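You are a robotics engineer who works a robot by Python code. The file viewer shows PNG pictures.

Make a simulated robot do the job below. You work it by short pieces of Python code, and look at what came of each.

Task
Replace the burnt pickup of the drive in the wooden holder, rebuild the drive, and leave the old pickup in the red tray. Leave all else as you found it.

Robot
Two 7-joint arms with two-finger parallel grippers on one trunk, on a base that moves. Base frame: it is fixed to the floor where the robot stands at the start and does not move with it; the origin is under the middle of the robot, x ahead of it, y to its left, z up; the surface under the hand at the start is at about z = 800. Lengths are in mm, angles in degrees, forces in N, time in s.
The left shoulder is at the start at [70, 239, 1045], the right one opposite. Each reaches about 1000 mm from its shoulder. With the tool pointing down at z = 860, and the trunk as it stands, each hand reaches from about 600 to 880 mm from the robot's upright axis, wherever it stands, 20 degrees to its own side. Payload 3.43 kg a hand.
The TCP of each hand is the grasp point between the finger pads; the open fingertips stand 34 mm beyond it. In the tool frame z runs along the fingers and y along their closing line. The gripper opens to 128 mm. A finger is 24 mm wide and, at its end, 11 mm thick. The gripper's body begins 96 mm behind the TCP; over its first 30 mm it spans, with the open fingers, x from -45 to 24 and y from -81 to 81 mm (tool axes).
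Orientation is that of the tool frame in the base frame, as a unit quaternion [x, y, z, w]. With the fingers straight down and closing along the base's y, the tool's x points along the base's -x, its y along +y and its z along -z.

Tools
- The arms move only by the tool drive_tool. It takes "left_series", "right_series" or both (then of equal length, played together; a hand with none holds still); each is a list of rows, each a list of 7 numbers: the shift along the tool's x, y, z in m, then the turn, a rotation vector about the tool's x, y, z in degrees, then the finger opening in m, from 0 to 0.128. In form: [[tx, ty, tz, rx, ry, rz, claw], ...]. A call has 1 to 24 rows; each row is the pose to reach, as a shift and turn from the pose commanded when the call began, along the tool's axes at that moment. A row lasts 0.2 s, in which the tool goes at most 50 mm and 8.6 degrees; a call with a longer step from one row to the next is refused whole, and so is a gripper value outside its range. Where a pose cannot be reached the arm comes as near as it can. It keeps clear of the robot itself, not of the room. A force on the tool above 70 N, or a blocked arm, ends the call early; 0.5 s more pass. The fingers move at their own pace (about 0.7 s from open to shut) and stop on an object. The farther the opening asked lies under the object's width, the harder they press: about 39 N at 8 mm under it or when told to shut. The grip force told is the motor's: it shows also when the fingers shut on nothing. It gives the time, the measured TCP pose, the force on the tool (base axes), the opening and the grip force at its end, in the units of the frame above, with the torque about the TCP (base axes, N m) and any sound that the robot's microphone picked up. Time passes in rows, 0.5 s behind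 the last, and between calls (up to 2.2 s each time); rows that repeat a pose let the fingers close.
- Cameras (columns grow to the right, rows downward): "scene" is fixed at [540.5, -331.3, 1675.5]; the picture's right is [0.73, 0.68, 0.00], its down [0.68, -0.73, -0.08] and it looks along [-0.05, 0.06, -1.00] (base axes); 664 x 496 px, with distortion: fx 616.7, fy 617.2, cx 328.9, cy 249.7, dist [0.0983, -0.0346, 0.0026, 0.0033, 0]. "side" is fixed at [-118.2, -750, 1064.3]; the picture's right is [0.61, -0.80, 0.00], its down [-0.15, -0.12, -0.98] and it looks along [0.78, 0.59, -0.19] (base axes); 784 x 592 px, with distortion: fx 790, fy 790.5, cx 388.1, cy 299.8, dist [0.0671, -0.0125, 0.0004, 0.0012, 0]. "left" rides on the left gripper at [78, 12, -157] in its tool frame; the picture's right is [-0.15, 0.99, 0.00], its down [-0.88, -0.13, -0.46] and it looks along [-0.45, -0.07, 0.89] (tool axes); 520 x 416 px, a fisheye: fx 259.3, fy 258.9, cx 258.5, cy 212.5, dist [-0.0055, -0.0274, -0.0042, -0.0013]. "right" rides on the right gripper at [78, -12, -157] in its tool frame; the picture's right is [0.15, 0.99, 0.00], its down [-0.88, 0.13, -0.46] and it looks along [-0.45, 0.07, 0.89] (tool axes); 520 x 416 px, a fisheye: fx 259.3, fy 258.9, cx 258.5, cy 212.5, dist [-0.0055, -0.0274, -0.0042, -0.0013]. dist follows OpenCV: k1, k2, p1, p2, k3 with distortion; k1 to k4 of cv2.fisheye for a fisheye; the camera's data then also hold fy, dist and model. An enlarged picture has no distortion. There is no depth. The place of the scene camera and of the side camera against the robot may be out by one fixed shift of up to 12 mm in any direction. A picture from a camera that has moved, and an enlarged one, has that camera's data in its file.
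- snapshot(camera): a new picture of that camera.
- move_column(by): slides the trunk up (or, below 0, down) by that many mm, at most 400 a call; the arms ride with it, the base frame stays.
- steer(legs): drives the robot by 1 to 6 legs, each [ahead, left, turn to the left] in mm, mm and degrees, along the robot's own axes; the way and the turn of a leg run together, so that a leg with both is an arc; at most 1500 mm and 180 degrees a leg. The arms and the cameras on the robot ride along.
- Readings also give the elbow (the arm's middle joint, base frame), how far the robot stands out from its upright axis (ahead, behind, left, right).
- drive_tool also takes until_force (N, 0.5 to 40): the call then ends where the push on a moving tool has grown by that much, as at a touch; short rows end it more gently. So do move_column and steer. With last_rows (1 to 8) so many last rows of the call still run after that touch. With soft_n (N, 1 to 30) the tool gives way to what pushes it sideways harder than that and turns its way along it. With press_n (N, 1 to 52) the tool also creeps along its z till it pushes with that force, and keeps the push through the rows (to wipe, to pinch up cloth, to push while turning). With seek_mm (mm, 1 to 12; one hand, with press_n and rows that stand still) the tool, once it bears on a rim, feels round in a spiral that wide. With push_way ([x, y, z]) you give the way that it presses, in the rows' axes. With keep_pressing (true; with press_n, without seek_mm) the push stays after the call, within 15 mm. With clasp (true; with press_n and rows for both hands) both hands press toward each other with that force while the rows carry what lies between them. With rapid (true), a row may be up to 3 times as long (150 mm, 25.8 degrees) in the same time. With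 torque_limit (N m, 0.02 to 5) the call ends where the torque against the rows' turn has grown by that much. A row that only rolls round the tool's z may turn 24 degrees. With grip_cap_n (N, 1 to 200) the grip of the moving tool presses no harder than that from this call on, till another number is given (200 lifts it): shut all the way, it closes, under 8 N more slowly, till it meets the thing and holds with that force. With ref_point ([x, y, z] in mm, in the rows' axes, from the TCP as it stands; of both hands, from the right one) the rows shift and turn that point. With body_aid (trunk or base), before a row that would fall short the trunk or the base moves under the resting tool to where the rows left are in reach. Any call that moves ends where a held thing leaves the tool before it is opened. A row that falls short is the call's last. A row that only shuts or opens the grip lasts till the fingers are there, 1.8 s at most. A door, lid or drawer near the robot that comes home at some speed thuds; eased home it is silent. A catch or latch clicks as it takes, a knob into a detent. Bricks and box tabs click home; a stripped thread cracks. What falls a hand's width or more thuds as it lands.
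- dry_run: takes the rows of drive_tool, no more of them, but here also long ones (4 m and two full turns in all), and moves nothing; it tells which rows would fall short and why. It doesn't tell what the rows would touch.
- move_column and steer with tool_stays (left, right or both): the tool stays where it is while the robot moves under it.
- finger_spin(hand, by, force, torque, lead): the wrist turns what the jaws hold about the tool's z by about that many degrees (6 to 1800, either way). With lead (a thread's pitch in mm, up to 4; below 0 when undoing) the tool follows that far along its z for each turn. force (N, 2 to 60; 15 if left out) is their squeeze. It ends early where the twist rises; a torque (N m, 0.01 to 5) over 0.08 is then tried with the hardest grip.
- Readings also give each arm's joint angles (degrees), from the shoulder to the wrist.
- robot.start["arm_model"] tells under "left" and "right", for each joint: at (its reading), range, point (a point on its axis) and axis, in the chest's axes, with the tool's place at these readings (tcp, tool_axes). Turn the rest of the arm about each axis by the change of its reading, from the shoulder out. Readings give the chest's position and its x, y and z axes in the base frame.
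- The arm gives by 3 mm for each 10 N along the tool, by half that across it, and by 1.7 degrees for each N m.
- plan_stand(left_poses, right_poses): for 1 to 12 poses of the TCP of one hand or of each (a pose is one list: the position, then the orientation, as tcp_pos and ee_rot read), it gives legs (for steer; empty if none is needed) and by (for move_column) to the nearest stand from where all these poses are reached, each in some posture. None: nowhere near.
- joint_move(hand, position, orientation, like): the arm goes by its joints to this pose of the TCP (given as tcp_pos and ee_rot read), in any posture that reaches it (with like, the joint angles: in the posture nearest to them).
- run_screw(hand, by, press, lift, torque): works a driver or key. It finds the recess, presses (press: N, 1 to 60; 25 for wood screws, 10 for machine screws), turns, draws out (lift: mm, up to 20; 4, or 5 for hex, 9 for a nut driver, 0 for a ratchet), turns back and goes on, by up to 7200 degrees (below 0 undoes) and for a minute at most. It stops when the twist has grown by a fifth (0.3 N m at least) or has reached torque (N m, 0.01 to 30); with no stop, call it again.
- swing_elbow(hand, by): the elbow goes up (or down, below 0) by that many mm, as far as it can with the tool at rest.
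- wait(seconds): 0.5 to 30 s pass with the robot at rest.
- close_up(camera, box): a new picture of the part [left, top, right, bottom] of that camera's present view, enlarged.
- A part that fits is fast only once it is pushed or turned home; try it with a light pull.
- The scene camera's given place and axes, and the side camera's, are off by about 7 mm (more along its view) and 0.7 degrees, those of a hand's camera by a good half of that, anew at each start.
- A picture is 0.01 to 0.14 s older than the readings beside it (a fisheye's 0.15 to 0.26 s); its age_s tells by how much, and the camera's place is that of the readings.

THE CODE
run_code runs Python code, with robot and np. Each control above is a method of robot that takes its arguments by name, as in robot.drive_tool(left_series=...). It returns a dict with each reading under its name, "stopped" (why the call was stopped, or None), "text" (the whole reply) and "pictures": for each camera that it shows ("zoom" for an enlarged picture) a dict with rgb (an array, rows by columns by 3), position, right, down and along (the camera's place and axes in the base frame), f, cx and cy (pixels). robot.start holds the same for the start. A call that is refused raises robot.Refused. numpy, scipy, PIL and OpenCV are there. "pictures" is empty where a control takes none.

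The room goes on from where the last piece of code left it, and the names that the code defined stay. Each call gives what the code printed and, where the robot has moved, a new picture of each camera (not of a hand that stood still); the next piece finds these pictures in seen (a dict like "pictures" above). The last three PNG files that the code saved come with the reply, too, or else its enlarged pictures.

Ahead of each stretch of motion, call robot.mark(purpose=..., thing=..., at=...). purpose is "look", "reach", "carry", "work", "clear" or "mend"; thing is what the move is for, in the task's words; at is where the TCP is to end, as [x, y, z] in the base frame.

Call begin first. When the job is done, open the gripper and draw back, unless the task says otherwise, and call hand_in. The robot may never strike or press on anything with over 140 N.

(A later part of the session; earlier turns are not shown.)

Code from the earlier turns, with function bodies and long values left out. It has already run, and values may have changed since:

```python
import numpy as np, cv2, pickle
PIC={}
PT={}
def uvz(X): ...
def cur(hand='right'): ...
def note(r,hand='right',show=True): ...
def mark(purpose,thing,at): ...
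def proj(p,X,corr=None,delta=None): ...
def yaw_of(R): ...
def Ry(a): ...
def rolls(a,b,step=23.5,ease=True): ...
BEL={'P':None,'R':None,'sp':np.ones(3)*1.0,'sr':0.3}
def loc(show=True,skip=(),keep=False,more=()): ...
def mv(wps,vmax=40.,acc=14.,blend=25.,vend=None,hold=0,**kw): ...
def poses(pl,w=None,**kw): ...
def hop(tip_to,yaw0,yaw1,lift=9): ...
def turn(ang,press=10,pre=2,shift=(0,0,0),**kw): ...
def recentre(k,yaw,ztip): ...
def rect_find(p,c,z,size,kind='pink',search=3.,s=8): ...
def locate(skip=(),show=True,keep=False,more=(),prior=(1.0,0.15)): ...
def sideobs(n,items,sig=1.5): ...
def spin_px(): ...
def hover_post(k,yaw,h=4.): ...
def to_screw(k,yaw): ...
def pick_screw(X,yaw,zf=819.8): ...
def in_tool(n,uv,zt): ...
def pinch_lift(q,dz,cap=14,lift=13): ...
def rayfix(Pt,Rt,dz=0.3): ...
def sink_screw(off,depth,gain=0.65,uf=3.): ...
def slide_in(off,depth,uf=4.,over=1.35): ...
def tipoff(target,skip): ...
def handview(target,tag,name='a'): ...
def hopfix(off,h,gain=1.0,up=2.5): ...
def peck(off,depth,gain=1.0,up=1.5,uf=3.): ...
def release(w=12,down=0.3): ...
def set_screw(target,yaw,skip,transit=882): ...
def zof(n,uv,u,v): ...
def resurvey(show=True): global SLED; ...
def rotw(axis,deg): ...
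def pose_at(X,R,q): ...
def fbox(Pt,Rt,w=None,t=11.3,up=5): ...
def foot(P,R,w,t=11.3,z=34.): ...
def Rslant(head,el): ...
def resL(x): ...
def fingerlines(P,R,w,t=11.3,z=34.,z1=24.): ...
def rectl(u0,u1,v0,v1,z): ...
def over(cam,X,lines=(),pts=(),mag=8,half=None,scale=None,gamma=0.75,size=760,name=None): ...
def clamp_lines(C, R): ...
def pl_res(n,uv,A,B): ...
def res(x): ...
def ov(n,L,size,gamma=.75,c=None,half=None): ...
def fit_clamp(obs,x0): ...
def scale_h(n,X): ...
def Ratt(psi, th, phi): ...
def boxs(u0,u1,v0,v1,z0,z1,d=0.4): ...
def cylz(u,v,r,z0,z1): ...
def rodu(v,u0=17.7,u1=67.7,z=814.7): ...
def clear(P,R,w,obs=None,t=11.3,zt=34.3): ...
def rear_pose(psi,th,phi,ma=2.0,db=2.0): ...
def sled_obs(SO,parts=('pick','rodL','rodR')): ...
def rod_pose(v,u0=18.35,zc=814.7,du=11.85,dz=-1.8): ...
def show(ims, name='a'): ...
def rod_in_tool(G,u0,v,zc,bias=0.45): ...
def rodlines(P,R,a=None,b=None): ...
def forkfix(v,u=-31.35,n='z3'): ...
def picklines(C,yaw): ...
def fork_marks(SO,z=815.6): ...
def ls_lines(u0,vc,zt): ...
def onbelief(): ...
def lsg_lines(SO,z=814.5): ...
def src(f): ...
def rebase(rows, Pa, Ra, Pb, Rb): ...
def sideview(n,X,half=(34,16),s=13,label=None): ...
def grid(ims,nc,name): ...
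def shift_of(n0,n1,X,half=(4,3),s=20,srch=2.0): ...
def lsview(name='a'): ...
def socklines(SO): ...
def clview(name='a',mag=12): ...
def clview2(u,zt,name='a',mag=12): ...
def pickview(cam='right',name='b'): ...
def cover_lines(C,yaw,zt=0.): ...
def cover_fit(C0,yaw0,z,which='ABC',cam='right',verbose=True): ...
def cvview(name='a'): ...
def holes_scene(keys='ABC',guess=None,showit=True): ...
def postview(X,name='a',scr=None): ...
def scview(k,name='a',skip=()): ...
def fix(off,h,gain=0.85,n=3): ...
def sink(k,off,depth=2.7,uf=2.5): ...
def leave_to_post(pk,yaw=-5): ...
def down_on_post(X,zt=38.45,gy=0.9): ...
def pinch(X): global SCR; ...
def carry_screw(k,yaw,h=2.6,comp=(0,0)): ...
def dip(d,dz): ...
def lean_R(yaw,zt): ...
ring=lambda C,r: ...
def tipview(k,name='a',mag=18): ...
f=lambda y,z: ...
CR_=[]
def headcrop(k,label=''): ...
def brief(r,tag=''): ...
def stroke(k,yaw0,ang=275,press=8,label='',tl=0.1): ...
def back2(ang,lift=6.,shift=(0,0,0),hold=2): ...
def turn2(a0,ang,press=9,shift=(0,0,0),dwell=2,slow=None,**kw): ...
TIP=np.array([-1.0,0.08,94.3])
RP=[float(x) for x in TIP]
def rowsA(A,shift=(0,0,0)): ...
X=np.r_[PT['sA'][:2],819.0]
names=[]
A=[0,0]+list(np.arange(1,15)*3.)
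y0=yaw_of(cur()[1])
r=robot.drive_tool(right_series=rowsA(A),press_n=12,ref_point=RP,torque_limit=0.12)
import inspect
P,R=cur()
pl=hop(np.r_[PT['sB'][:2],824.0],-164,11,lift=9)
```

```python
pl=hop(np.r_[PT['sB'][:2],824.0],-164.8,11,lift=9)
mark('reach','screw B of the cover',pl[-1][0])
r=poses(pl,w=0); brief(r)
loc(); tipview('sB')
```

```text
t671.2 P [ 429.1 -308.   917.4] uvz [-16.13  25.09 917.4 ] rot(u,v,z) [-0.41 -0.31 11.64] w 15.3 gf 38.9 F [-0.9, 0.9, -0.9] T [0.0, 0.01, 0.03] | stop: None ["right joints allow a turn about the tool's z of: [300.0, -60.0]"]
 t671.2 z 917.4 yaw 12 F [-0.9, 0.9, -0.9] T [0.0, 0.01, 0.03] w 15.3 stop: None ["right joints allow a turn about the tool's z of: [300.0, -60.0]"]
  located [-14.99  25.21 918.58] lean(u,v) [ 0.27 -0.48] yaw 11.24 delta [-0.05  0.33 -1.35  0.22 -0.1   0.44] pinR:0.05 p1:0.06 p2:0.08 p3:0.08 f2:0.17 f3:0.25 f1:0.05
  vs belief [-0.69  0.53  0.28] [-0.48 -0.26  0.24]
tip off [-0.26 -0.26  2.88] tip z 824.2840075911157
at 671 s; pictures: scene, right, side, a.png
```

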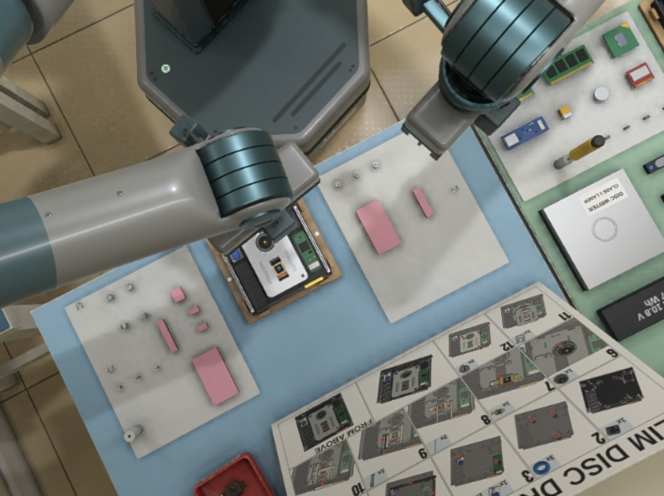

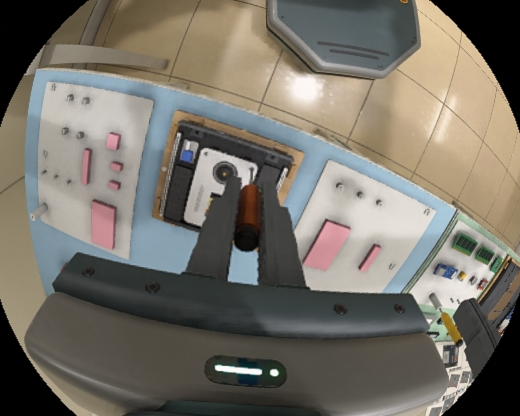

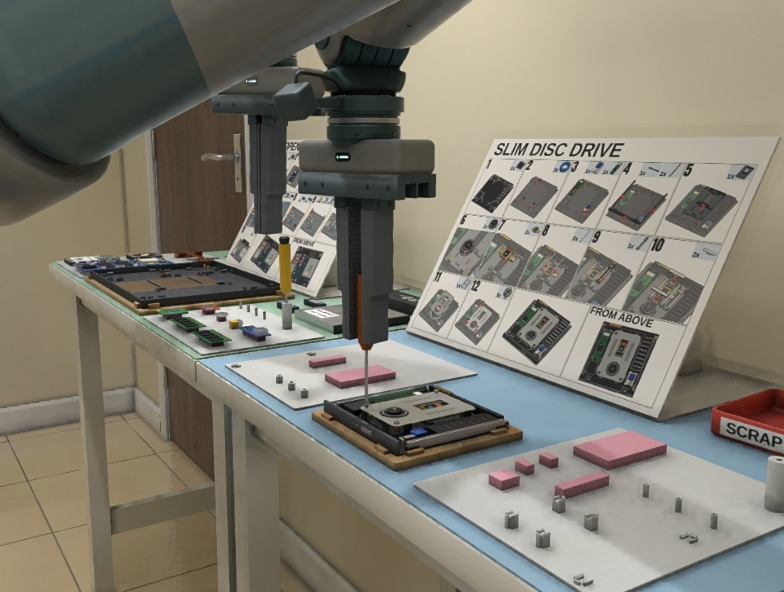

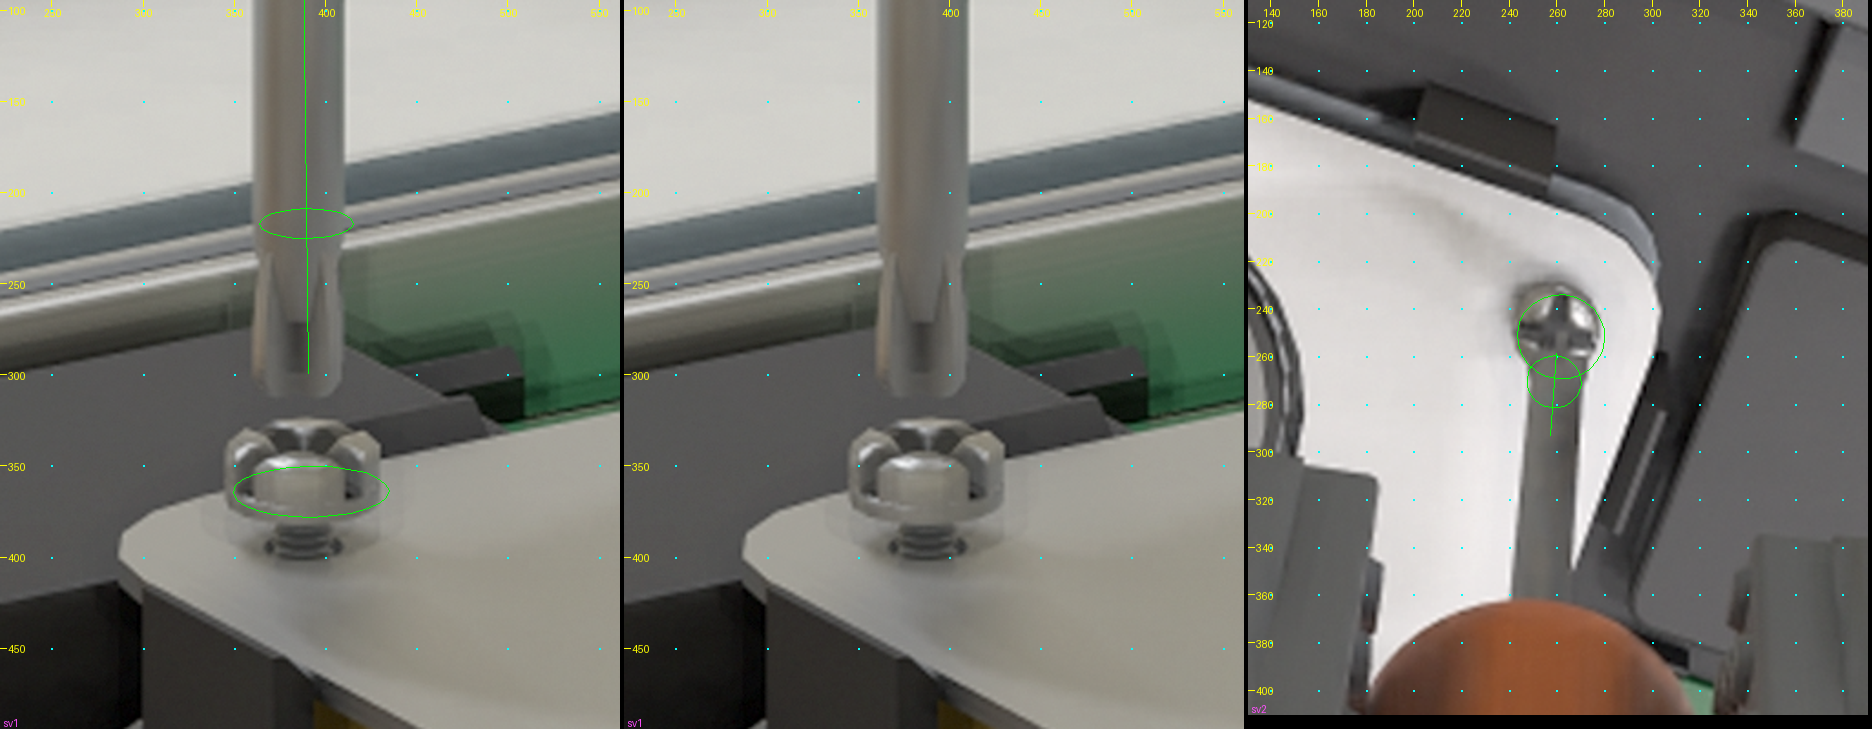

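```python
P0,R0=BEL['P'],BEL['R']
pl=[(P0+[0,0,-z],R0) for z in (1.5,3,4.2,5.2)]
mark('work','screw B of the cover',pl[-1][0])
r=poses(pl,w=0,until_force=3); brief(r)
loc(); tipview('sB')
```

```text
t672.3 P [ 429.7 -307.8  916.6] uvz [-15.64  25.49 916.6 ] rot(u,v,z) [-0.3  -0.29 11.53] w 15.3 gf 39.4 F [-0.3, -0.4, 1.0] T [0.0, 0.02, 0.01] | stop: stopped in row 3 (right hand): the force on the tool changed by as much as was asked; the commanded pose now lies on the row's line, as far along as the tool got ["right joints allow a turn about the tool's z of: [300.0, -60.0]", "stopped in row 3 (right hand): the force on the tool changed by as much as was asked; the commanded pose now lies on the row's line, as far along as the tool got"]
 t672.3 z 916.6 yaw 12 F [-0.3, -0.4, 1.0] T [0.0, 0.02, 0.01] w 15.3 stop: stopped in row 3 (right hand): the force on the tool changed by as much as was asked; the commanded pose now lies on the row's line, as far along as the tool got ["right joints allow a turn about the tool's z of: [300.0, -60.0]"]
  located [-15.23  25.5  915.92] lean(u,v) [ 0.26 -0.48] yaw 11.50 delta [ 1.78 -0.34 -0.04  0.12 -0.12  0.1 ] pinR:0.10 p1:0.08 p2:0.07 p3:0.05 f2:0.17 f3:0.20 f1:0.06
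  vs belief [-0.24  0.29 -0.68] [-0.    0.01  0.26]
tip off [-0.51  0.03  0.23] tip z 821.6273378292088
at 672 s; pictures: scene, side, a.png
```

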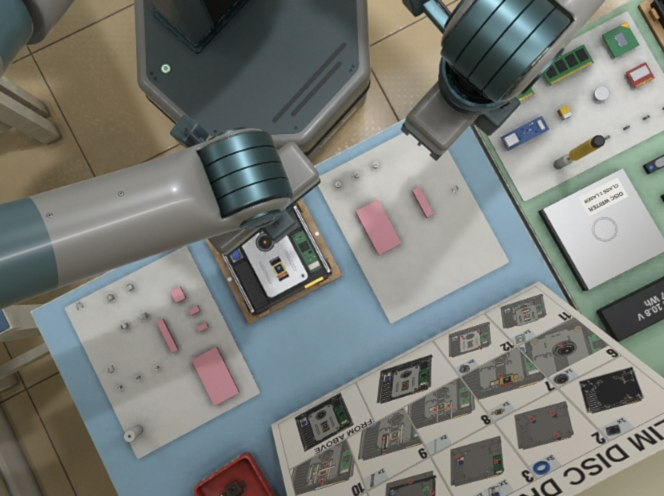

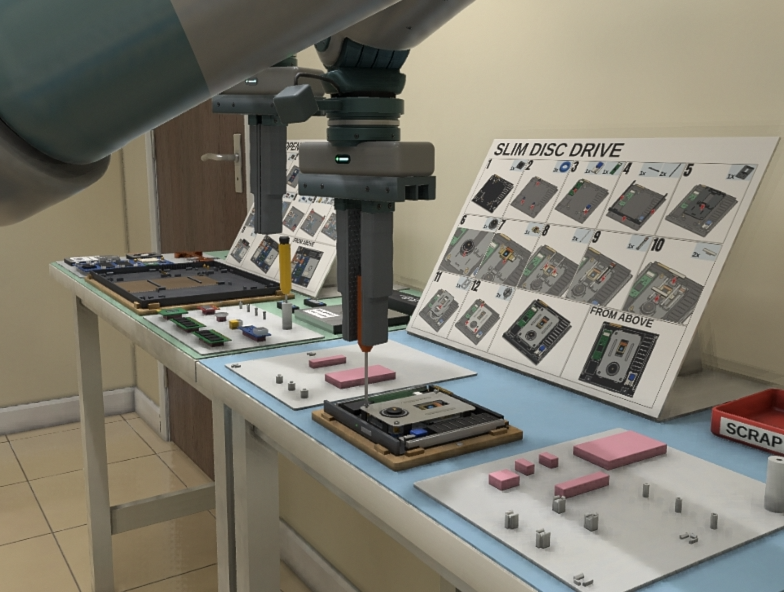

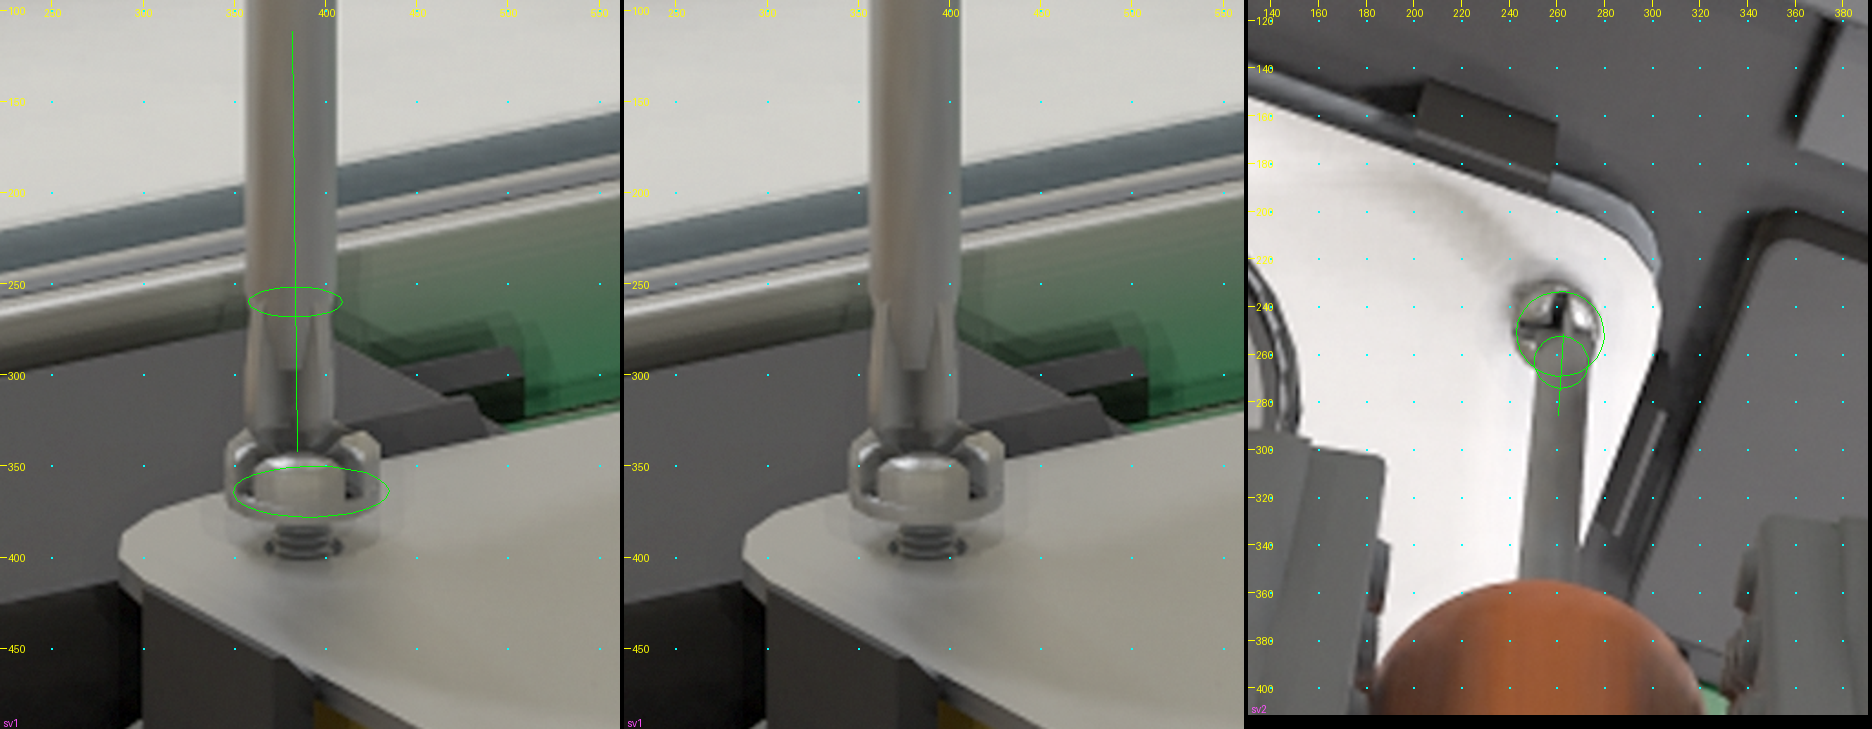

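```python
CR_=[]; headcrop('sB','B0')
mark('work','screw B of the cover',BEL['P'])
r=turn(265,press=7,pre=3,shift=np.array([0.61,-0.8,0])*0.4,torque_limit=0.1); brief(r,'B1'); headcrop('sB','B1')
show(CR_[-4:],'a')
```

```text
B1 t677.1 z 915.2 yaw 106 F [-1.4, 0.2, 9.4] T [0.06, 0.13, 0.03] w 15.3 stop: None ["right joints allow a turn about the tool's z of: [30.0, -330.0]"]
at 677 s; pictures: scene, right, side, a.png
```

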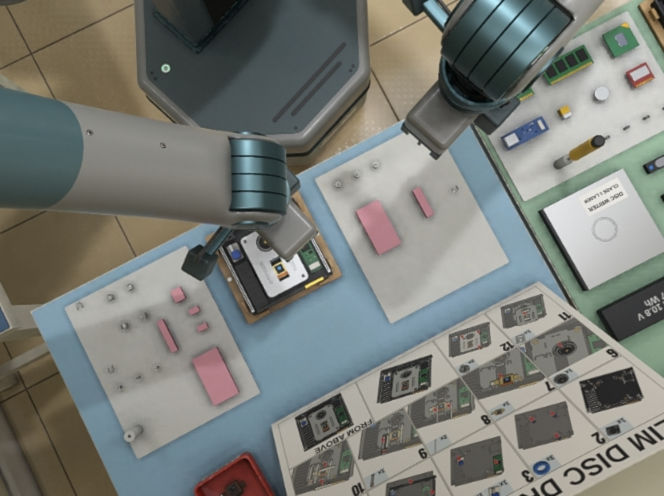

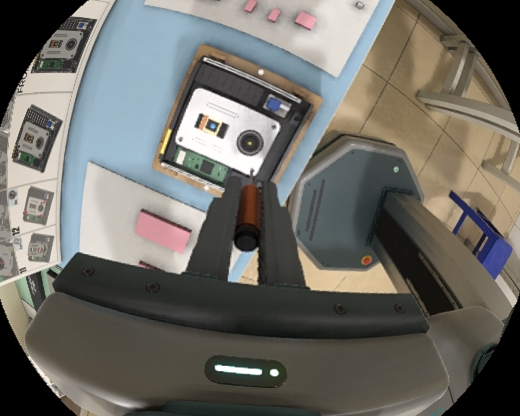

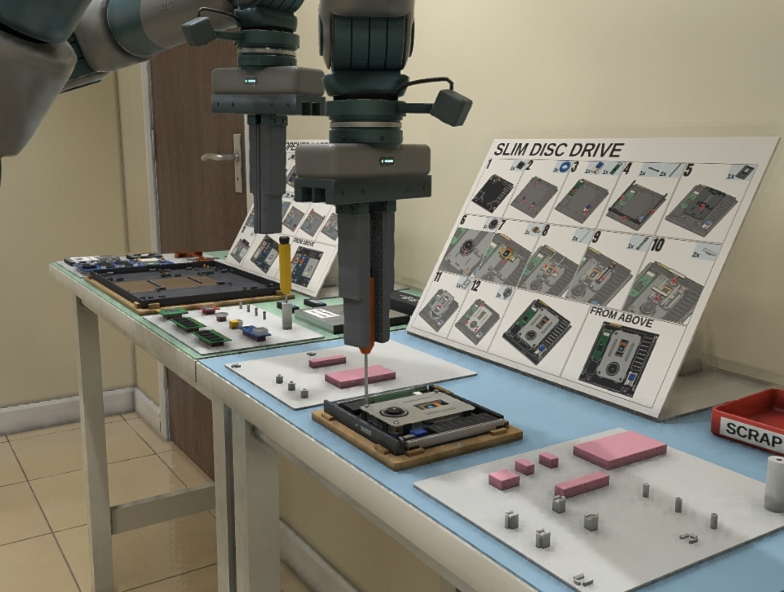

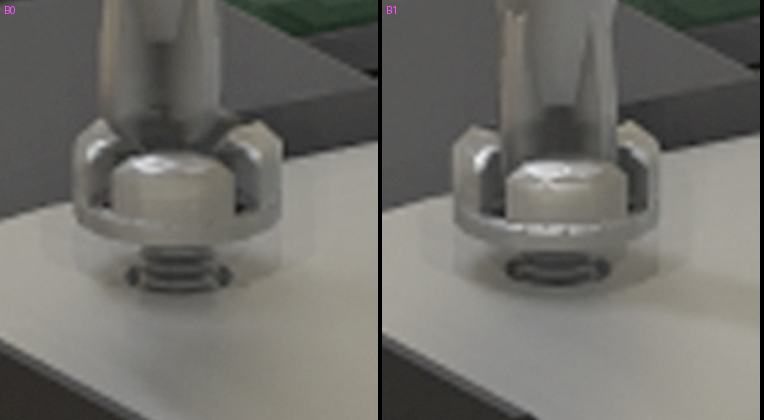

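```python
r=back2(-268,lift=5.5,hold=3); brief(r,'back')
d=recentre('sB',9.5,824.0); print(d)
tipview('sB')
```

```text
back t681.0 z 918.0 yaw 15 F [-0.5, 0.7, -0.8] T [-0.01, 0.01, 0.0] w 15.3 stop: None ["right joints allow a turn about the tool's z of: [300.0, -60.0]"]
   tip off [-0.07 -0.23] z 823.2 yaw 14.5
[0.14 0.19 0.  ]
tip off [-0.07 -0.23  1.81] tip z 823.2069832566231
at 681 s; pictures: scene, right, side, a.png
```

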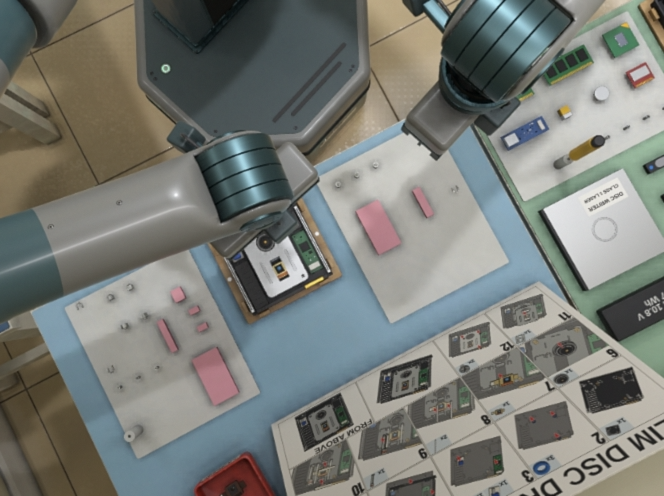

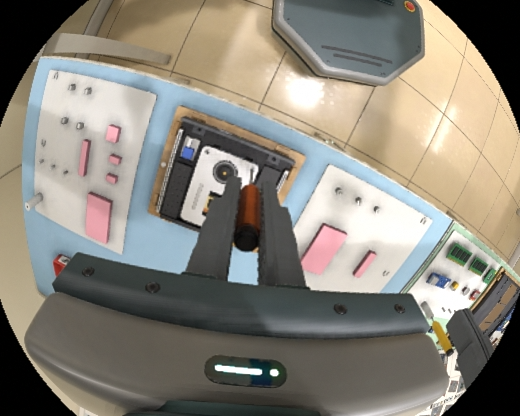

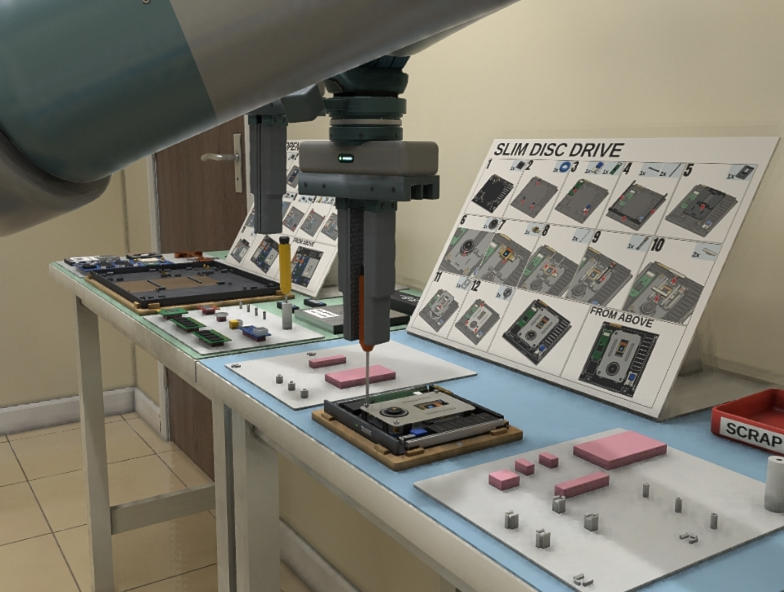

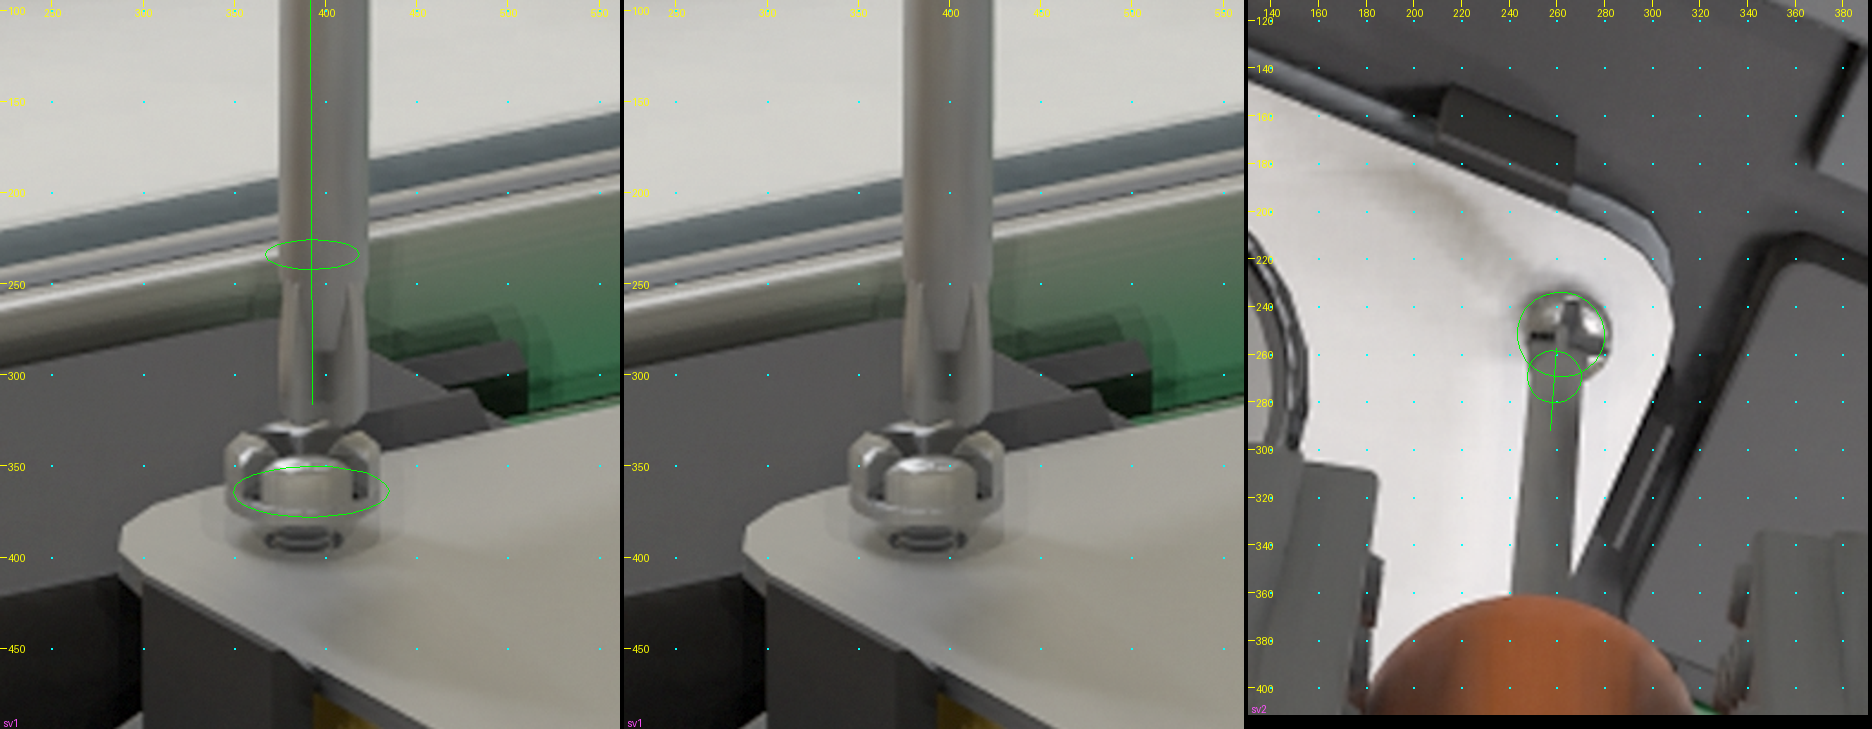

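```python
r=turn2(0,268,press=8,shift=(0,0.7,0),dwell=3,torque_limit=0.09); brief(r,'B2'); headcrop('sB','B2')
if not r['stopped']:
    r=back2(-268,lift=5.5,hold=3); brief(r,'back'); d=recentre('sB',14.5,823.5); tipview('sB','b')
show(CR_[-4:],'a')
```

```text
B2 t685.7 z 917.0 yaw 107 F [-0.6, -0.7, 9.2] T [-0.1, 0.02, -0.01] w 15.3 stop: None ["right joints allow a turn about the tool's z of: [30.0, -330.0]"]
back t689.4 z 918.4 yaw 14 F [-0.1, -0.4, -0.7] T [0.02, 0.02, 0.01] w 15.3 stop: None ["right joints allow a turn about the tool's z of: [300.0, -60.0]"]
   tip off [0.51 0.7 ] z 823.9 yaw 14.5
tip off [0.51 0.7  2.45] tip z 823.8510076659481
at 689 s; pictures: scene, side, b.png, a.png
```

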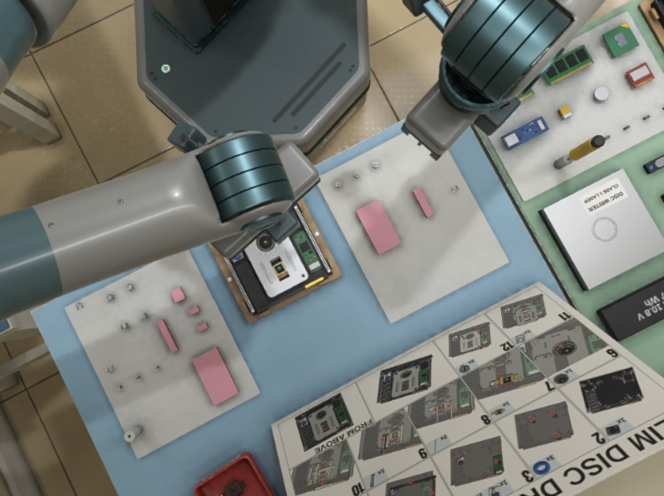

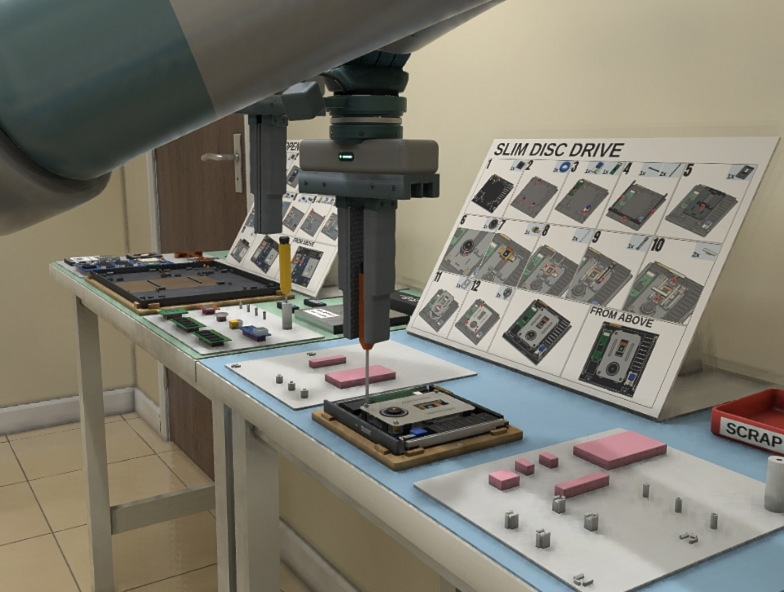

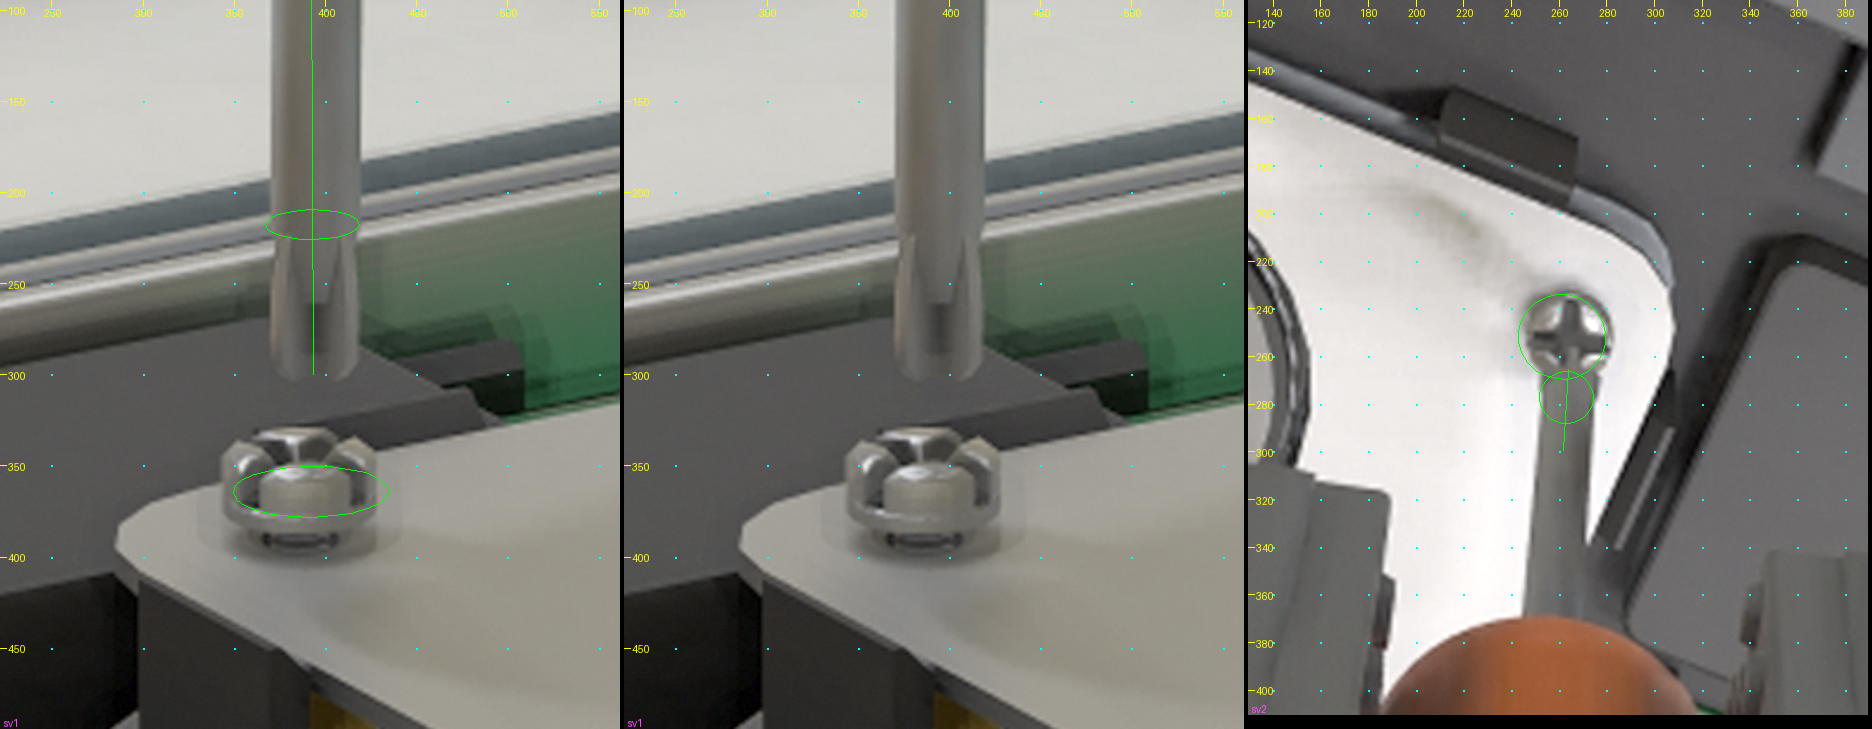

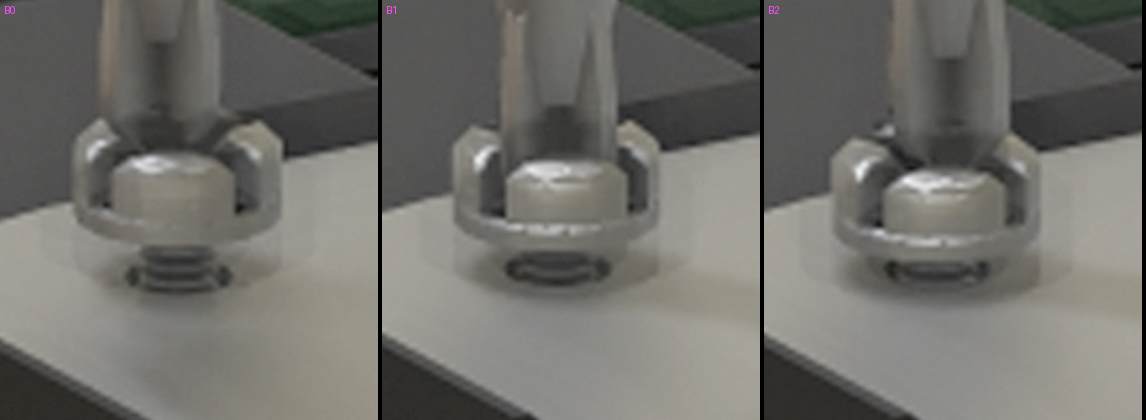

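```python
r=turn2(0,268,press=8,shift=(-0.5,0.3,0),dwell=3,torque_limit=0.09); brief(r,'B3'); headcrop('sB','B3')
if not r['stopped']:
    r=back2(-268,lift=5.0,hold=3); brief(r,'back'); d=recentre('sB',14.5,823.5); tipview('sB','b')
show(CR_[-4:],'a')
```

```text
B3 t694.3 z 914.5 yaw 107 F [-1.2, -0.1, 5.8] T [0.02, 0.08, -0.01] w 15.3 stop: None ["right joints allow a turn about the tool's z of: [30.0, -330.0]"]
back t697.9 z 917.2 yaw 15 F [0.3, 0.2, -0.4] T [0.0, 0.01, 0.0] w 15.3 stop: None ["right joints allow a turn about the tool's z of: [300.0, -60.0]"]
   tip off [-0.68  0.84] z 822.7 yaw 14.5
tip off [-0.68  0.84  1.35] tip z 822.7454357622775
at 698 s; pictures: scene, side, b.png, a.png
```

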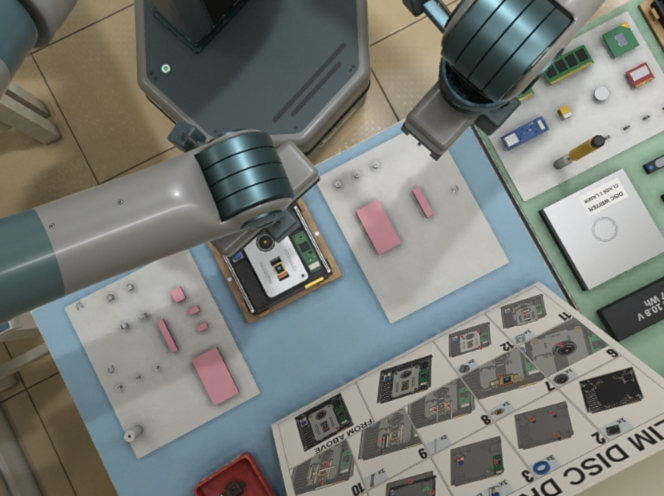

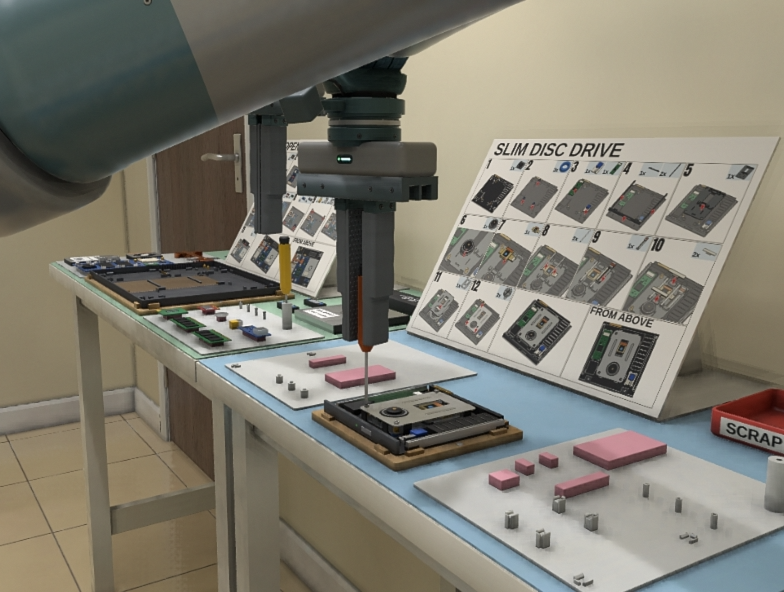

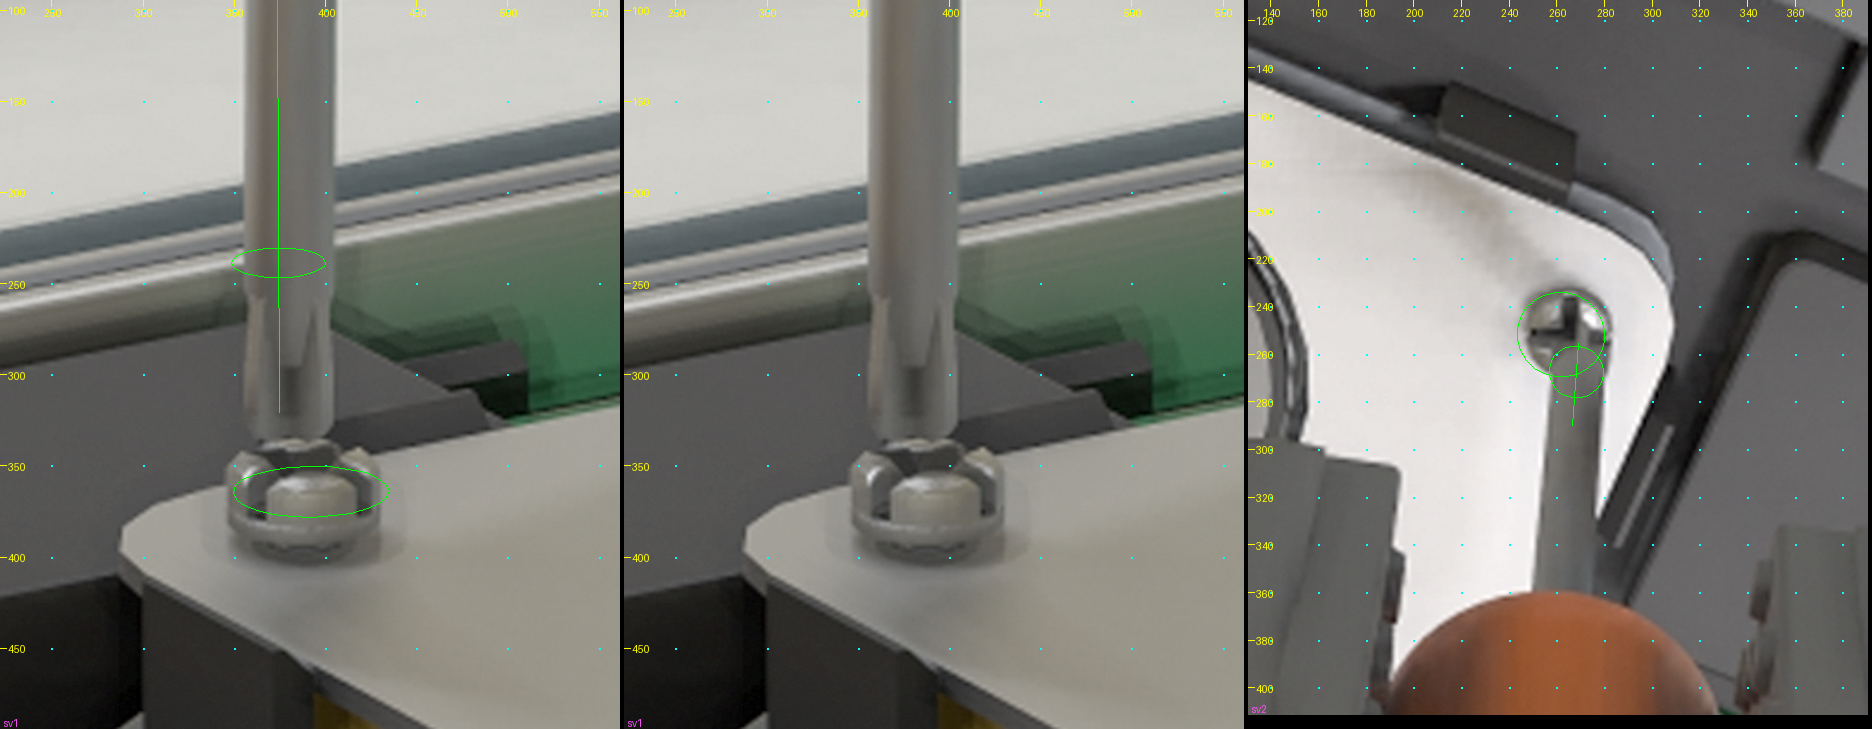

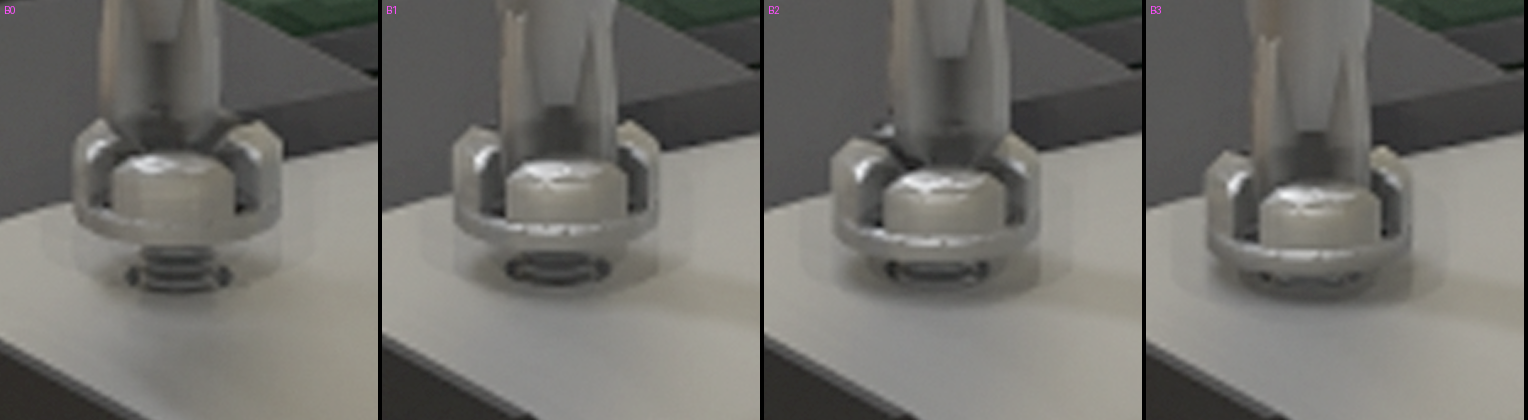

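```python
r=turn2(0,268,press=8,shift=(0.15,-0.2,0),dwell=2,torque_limit=0.09); brief(r,'B4'); headcrop('sB','B4')
if not r['stopped']:
    r=back2(-268,lift=5.5,hold=3); brief(r,'back'); d=recentre('sB',14.5,823.0); tipview('sB','b')
show(CR_[-4:],'a')
```

```text
B4 t702.5 z 913.1 yaw 107 F [-1.8, -0.3, 8.1] T [-0.08, 0.09, 0.02] w 15.3 stop: None ["right joints allow a turn about the tool's z of: [30.0, -330.0]"]
back t706.1 z 918.3 yaw 14 F [-1.1, 0.1, -0.5] T [0.0, 0.02, 0.03] w 15.3 stop: None ["right joints allow a turn about the tool's z of: [300.0, -60.0]"]
   tip off [0.14 1.24] z 823.4 yaw 14.4
tip off [0.14 1.24 2.  ] tip z 823.396119126224
at 706 s; pictures: scene, side, b.png, a.png
```

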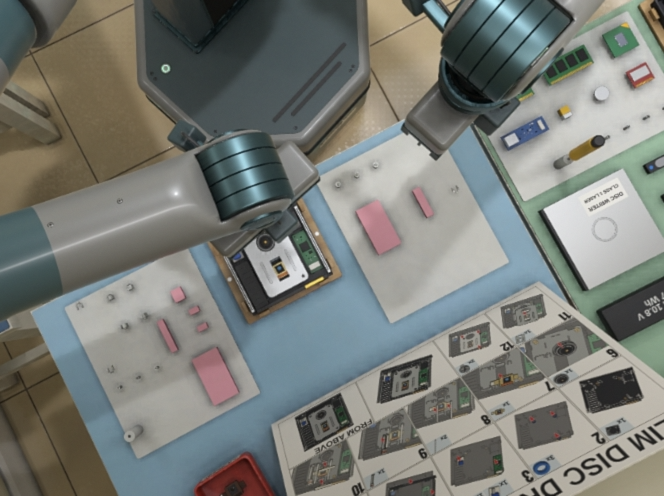

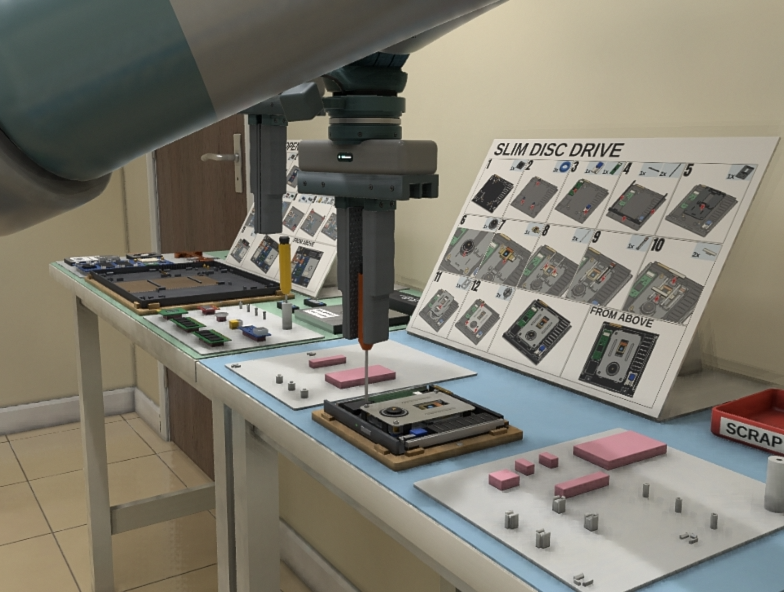

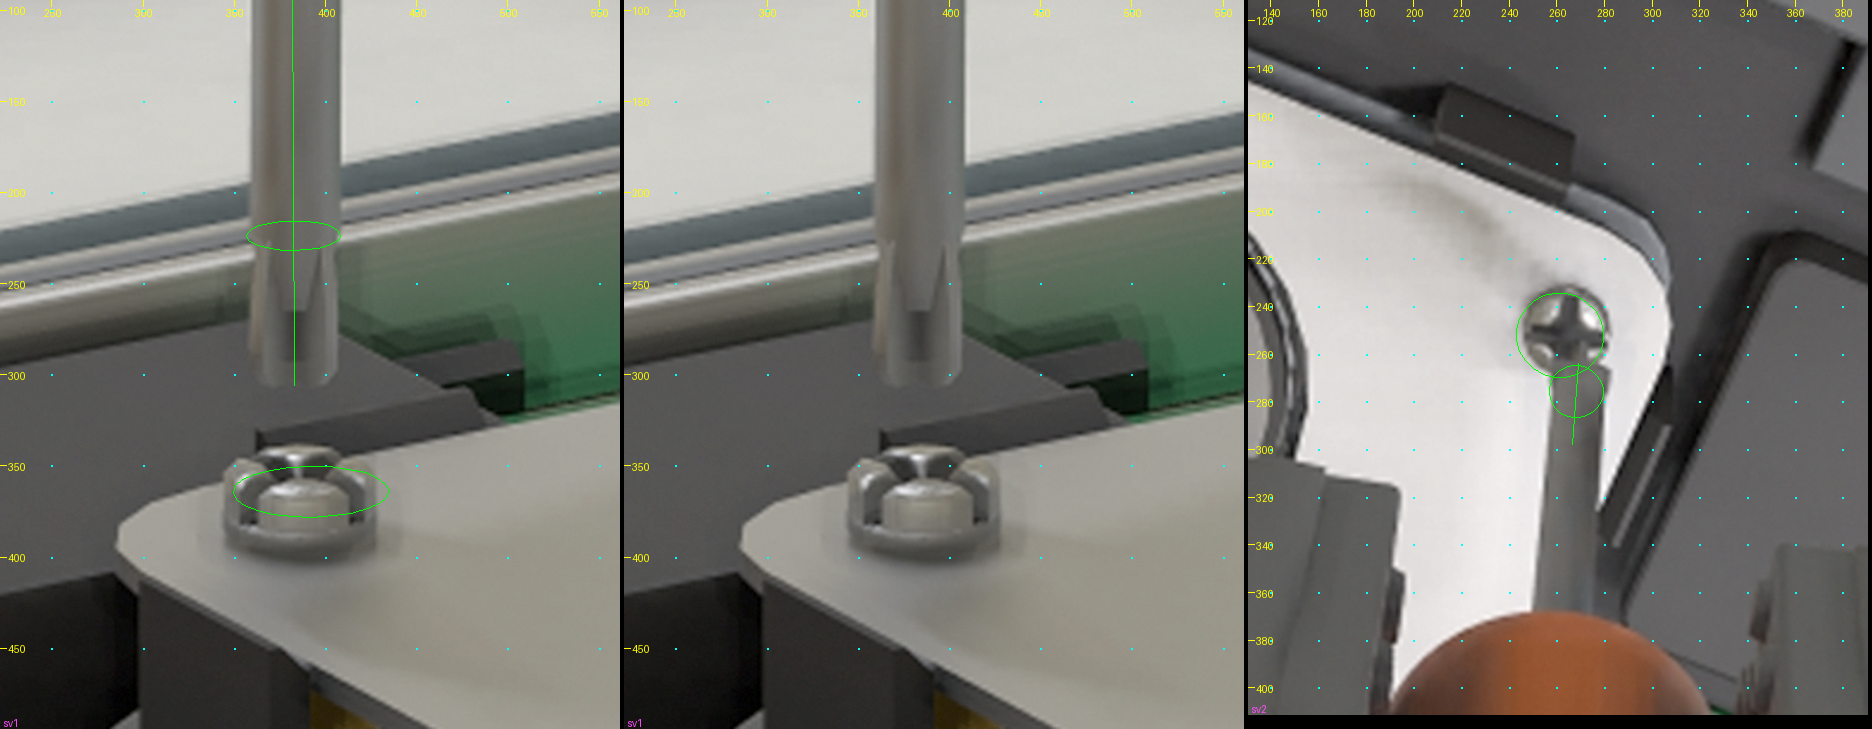

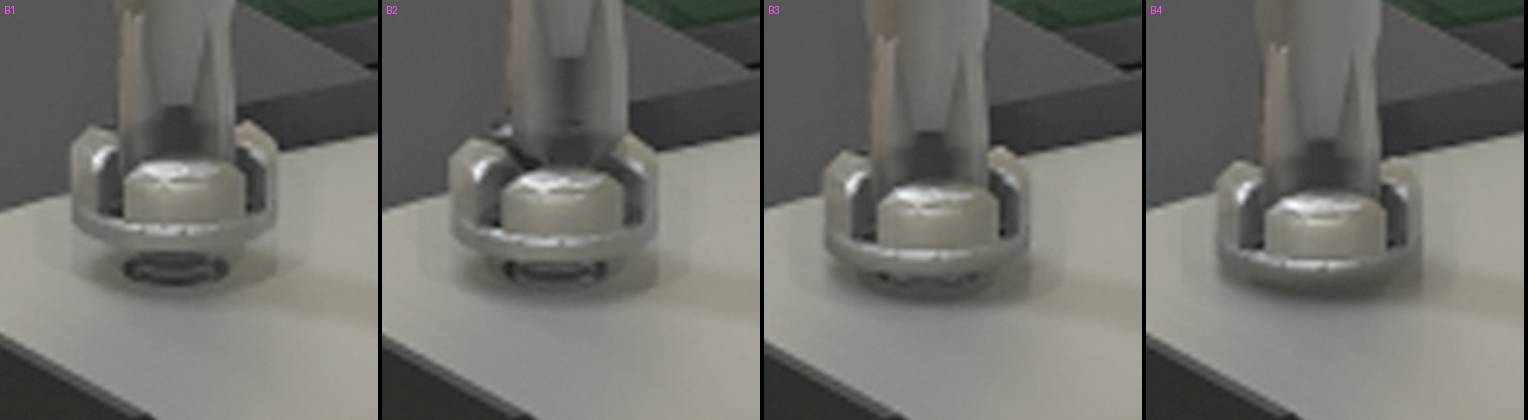

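```python
r=turn2(0,268,press=9,shift=(-0.25,-0.3,0),dwell=3,torque_limit=0.08); brief(r,'B5'); headcrop('sB','B5')
if not r['stopped']:
    r=back2(-268,lift=5.0,hold=3); brief(r,'back'); d=recentre('sB',14.5,822.5); tipview('sB','b')
show(CR_[-4:],'a')
```

```text
B5 t710.9 z 914.6 yaw 107 F [-1.4, -1.8, 8.7] T [-0.15, 0.2, 0.04] w 15.3 stop: None ["right joints allow a turn about the tool's z of: [30.0, -330.0]"]
back t714.5 z 915.6 yaw 15 F [0.2, -0.9, -0.1] T [0.01, 0.02, -0.03] w 15.3 stop: None ["right joints allow a turn about the tool's z of: [300.0, -60.0]"]
   tip off [-0.22  1.8 ] z 821.6 yaw 14.5
tip off [-0.22  1.8   0.18] tip z 821.5806686406416
at 715 s; pictures: scene, side, b.png, a.png
```

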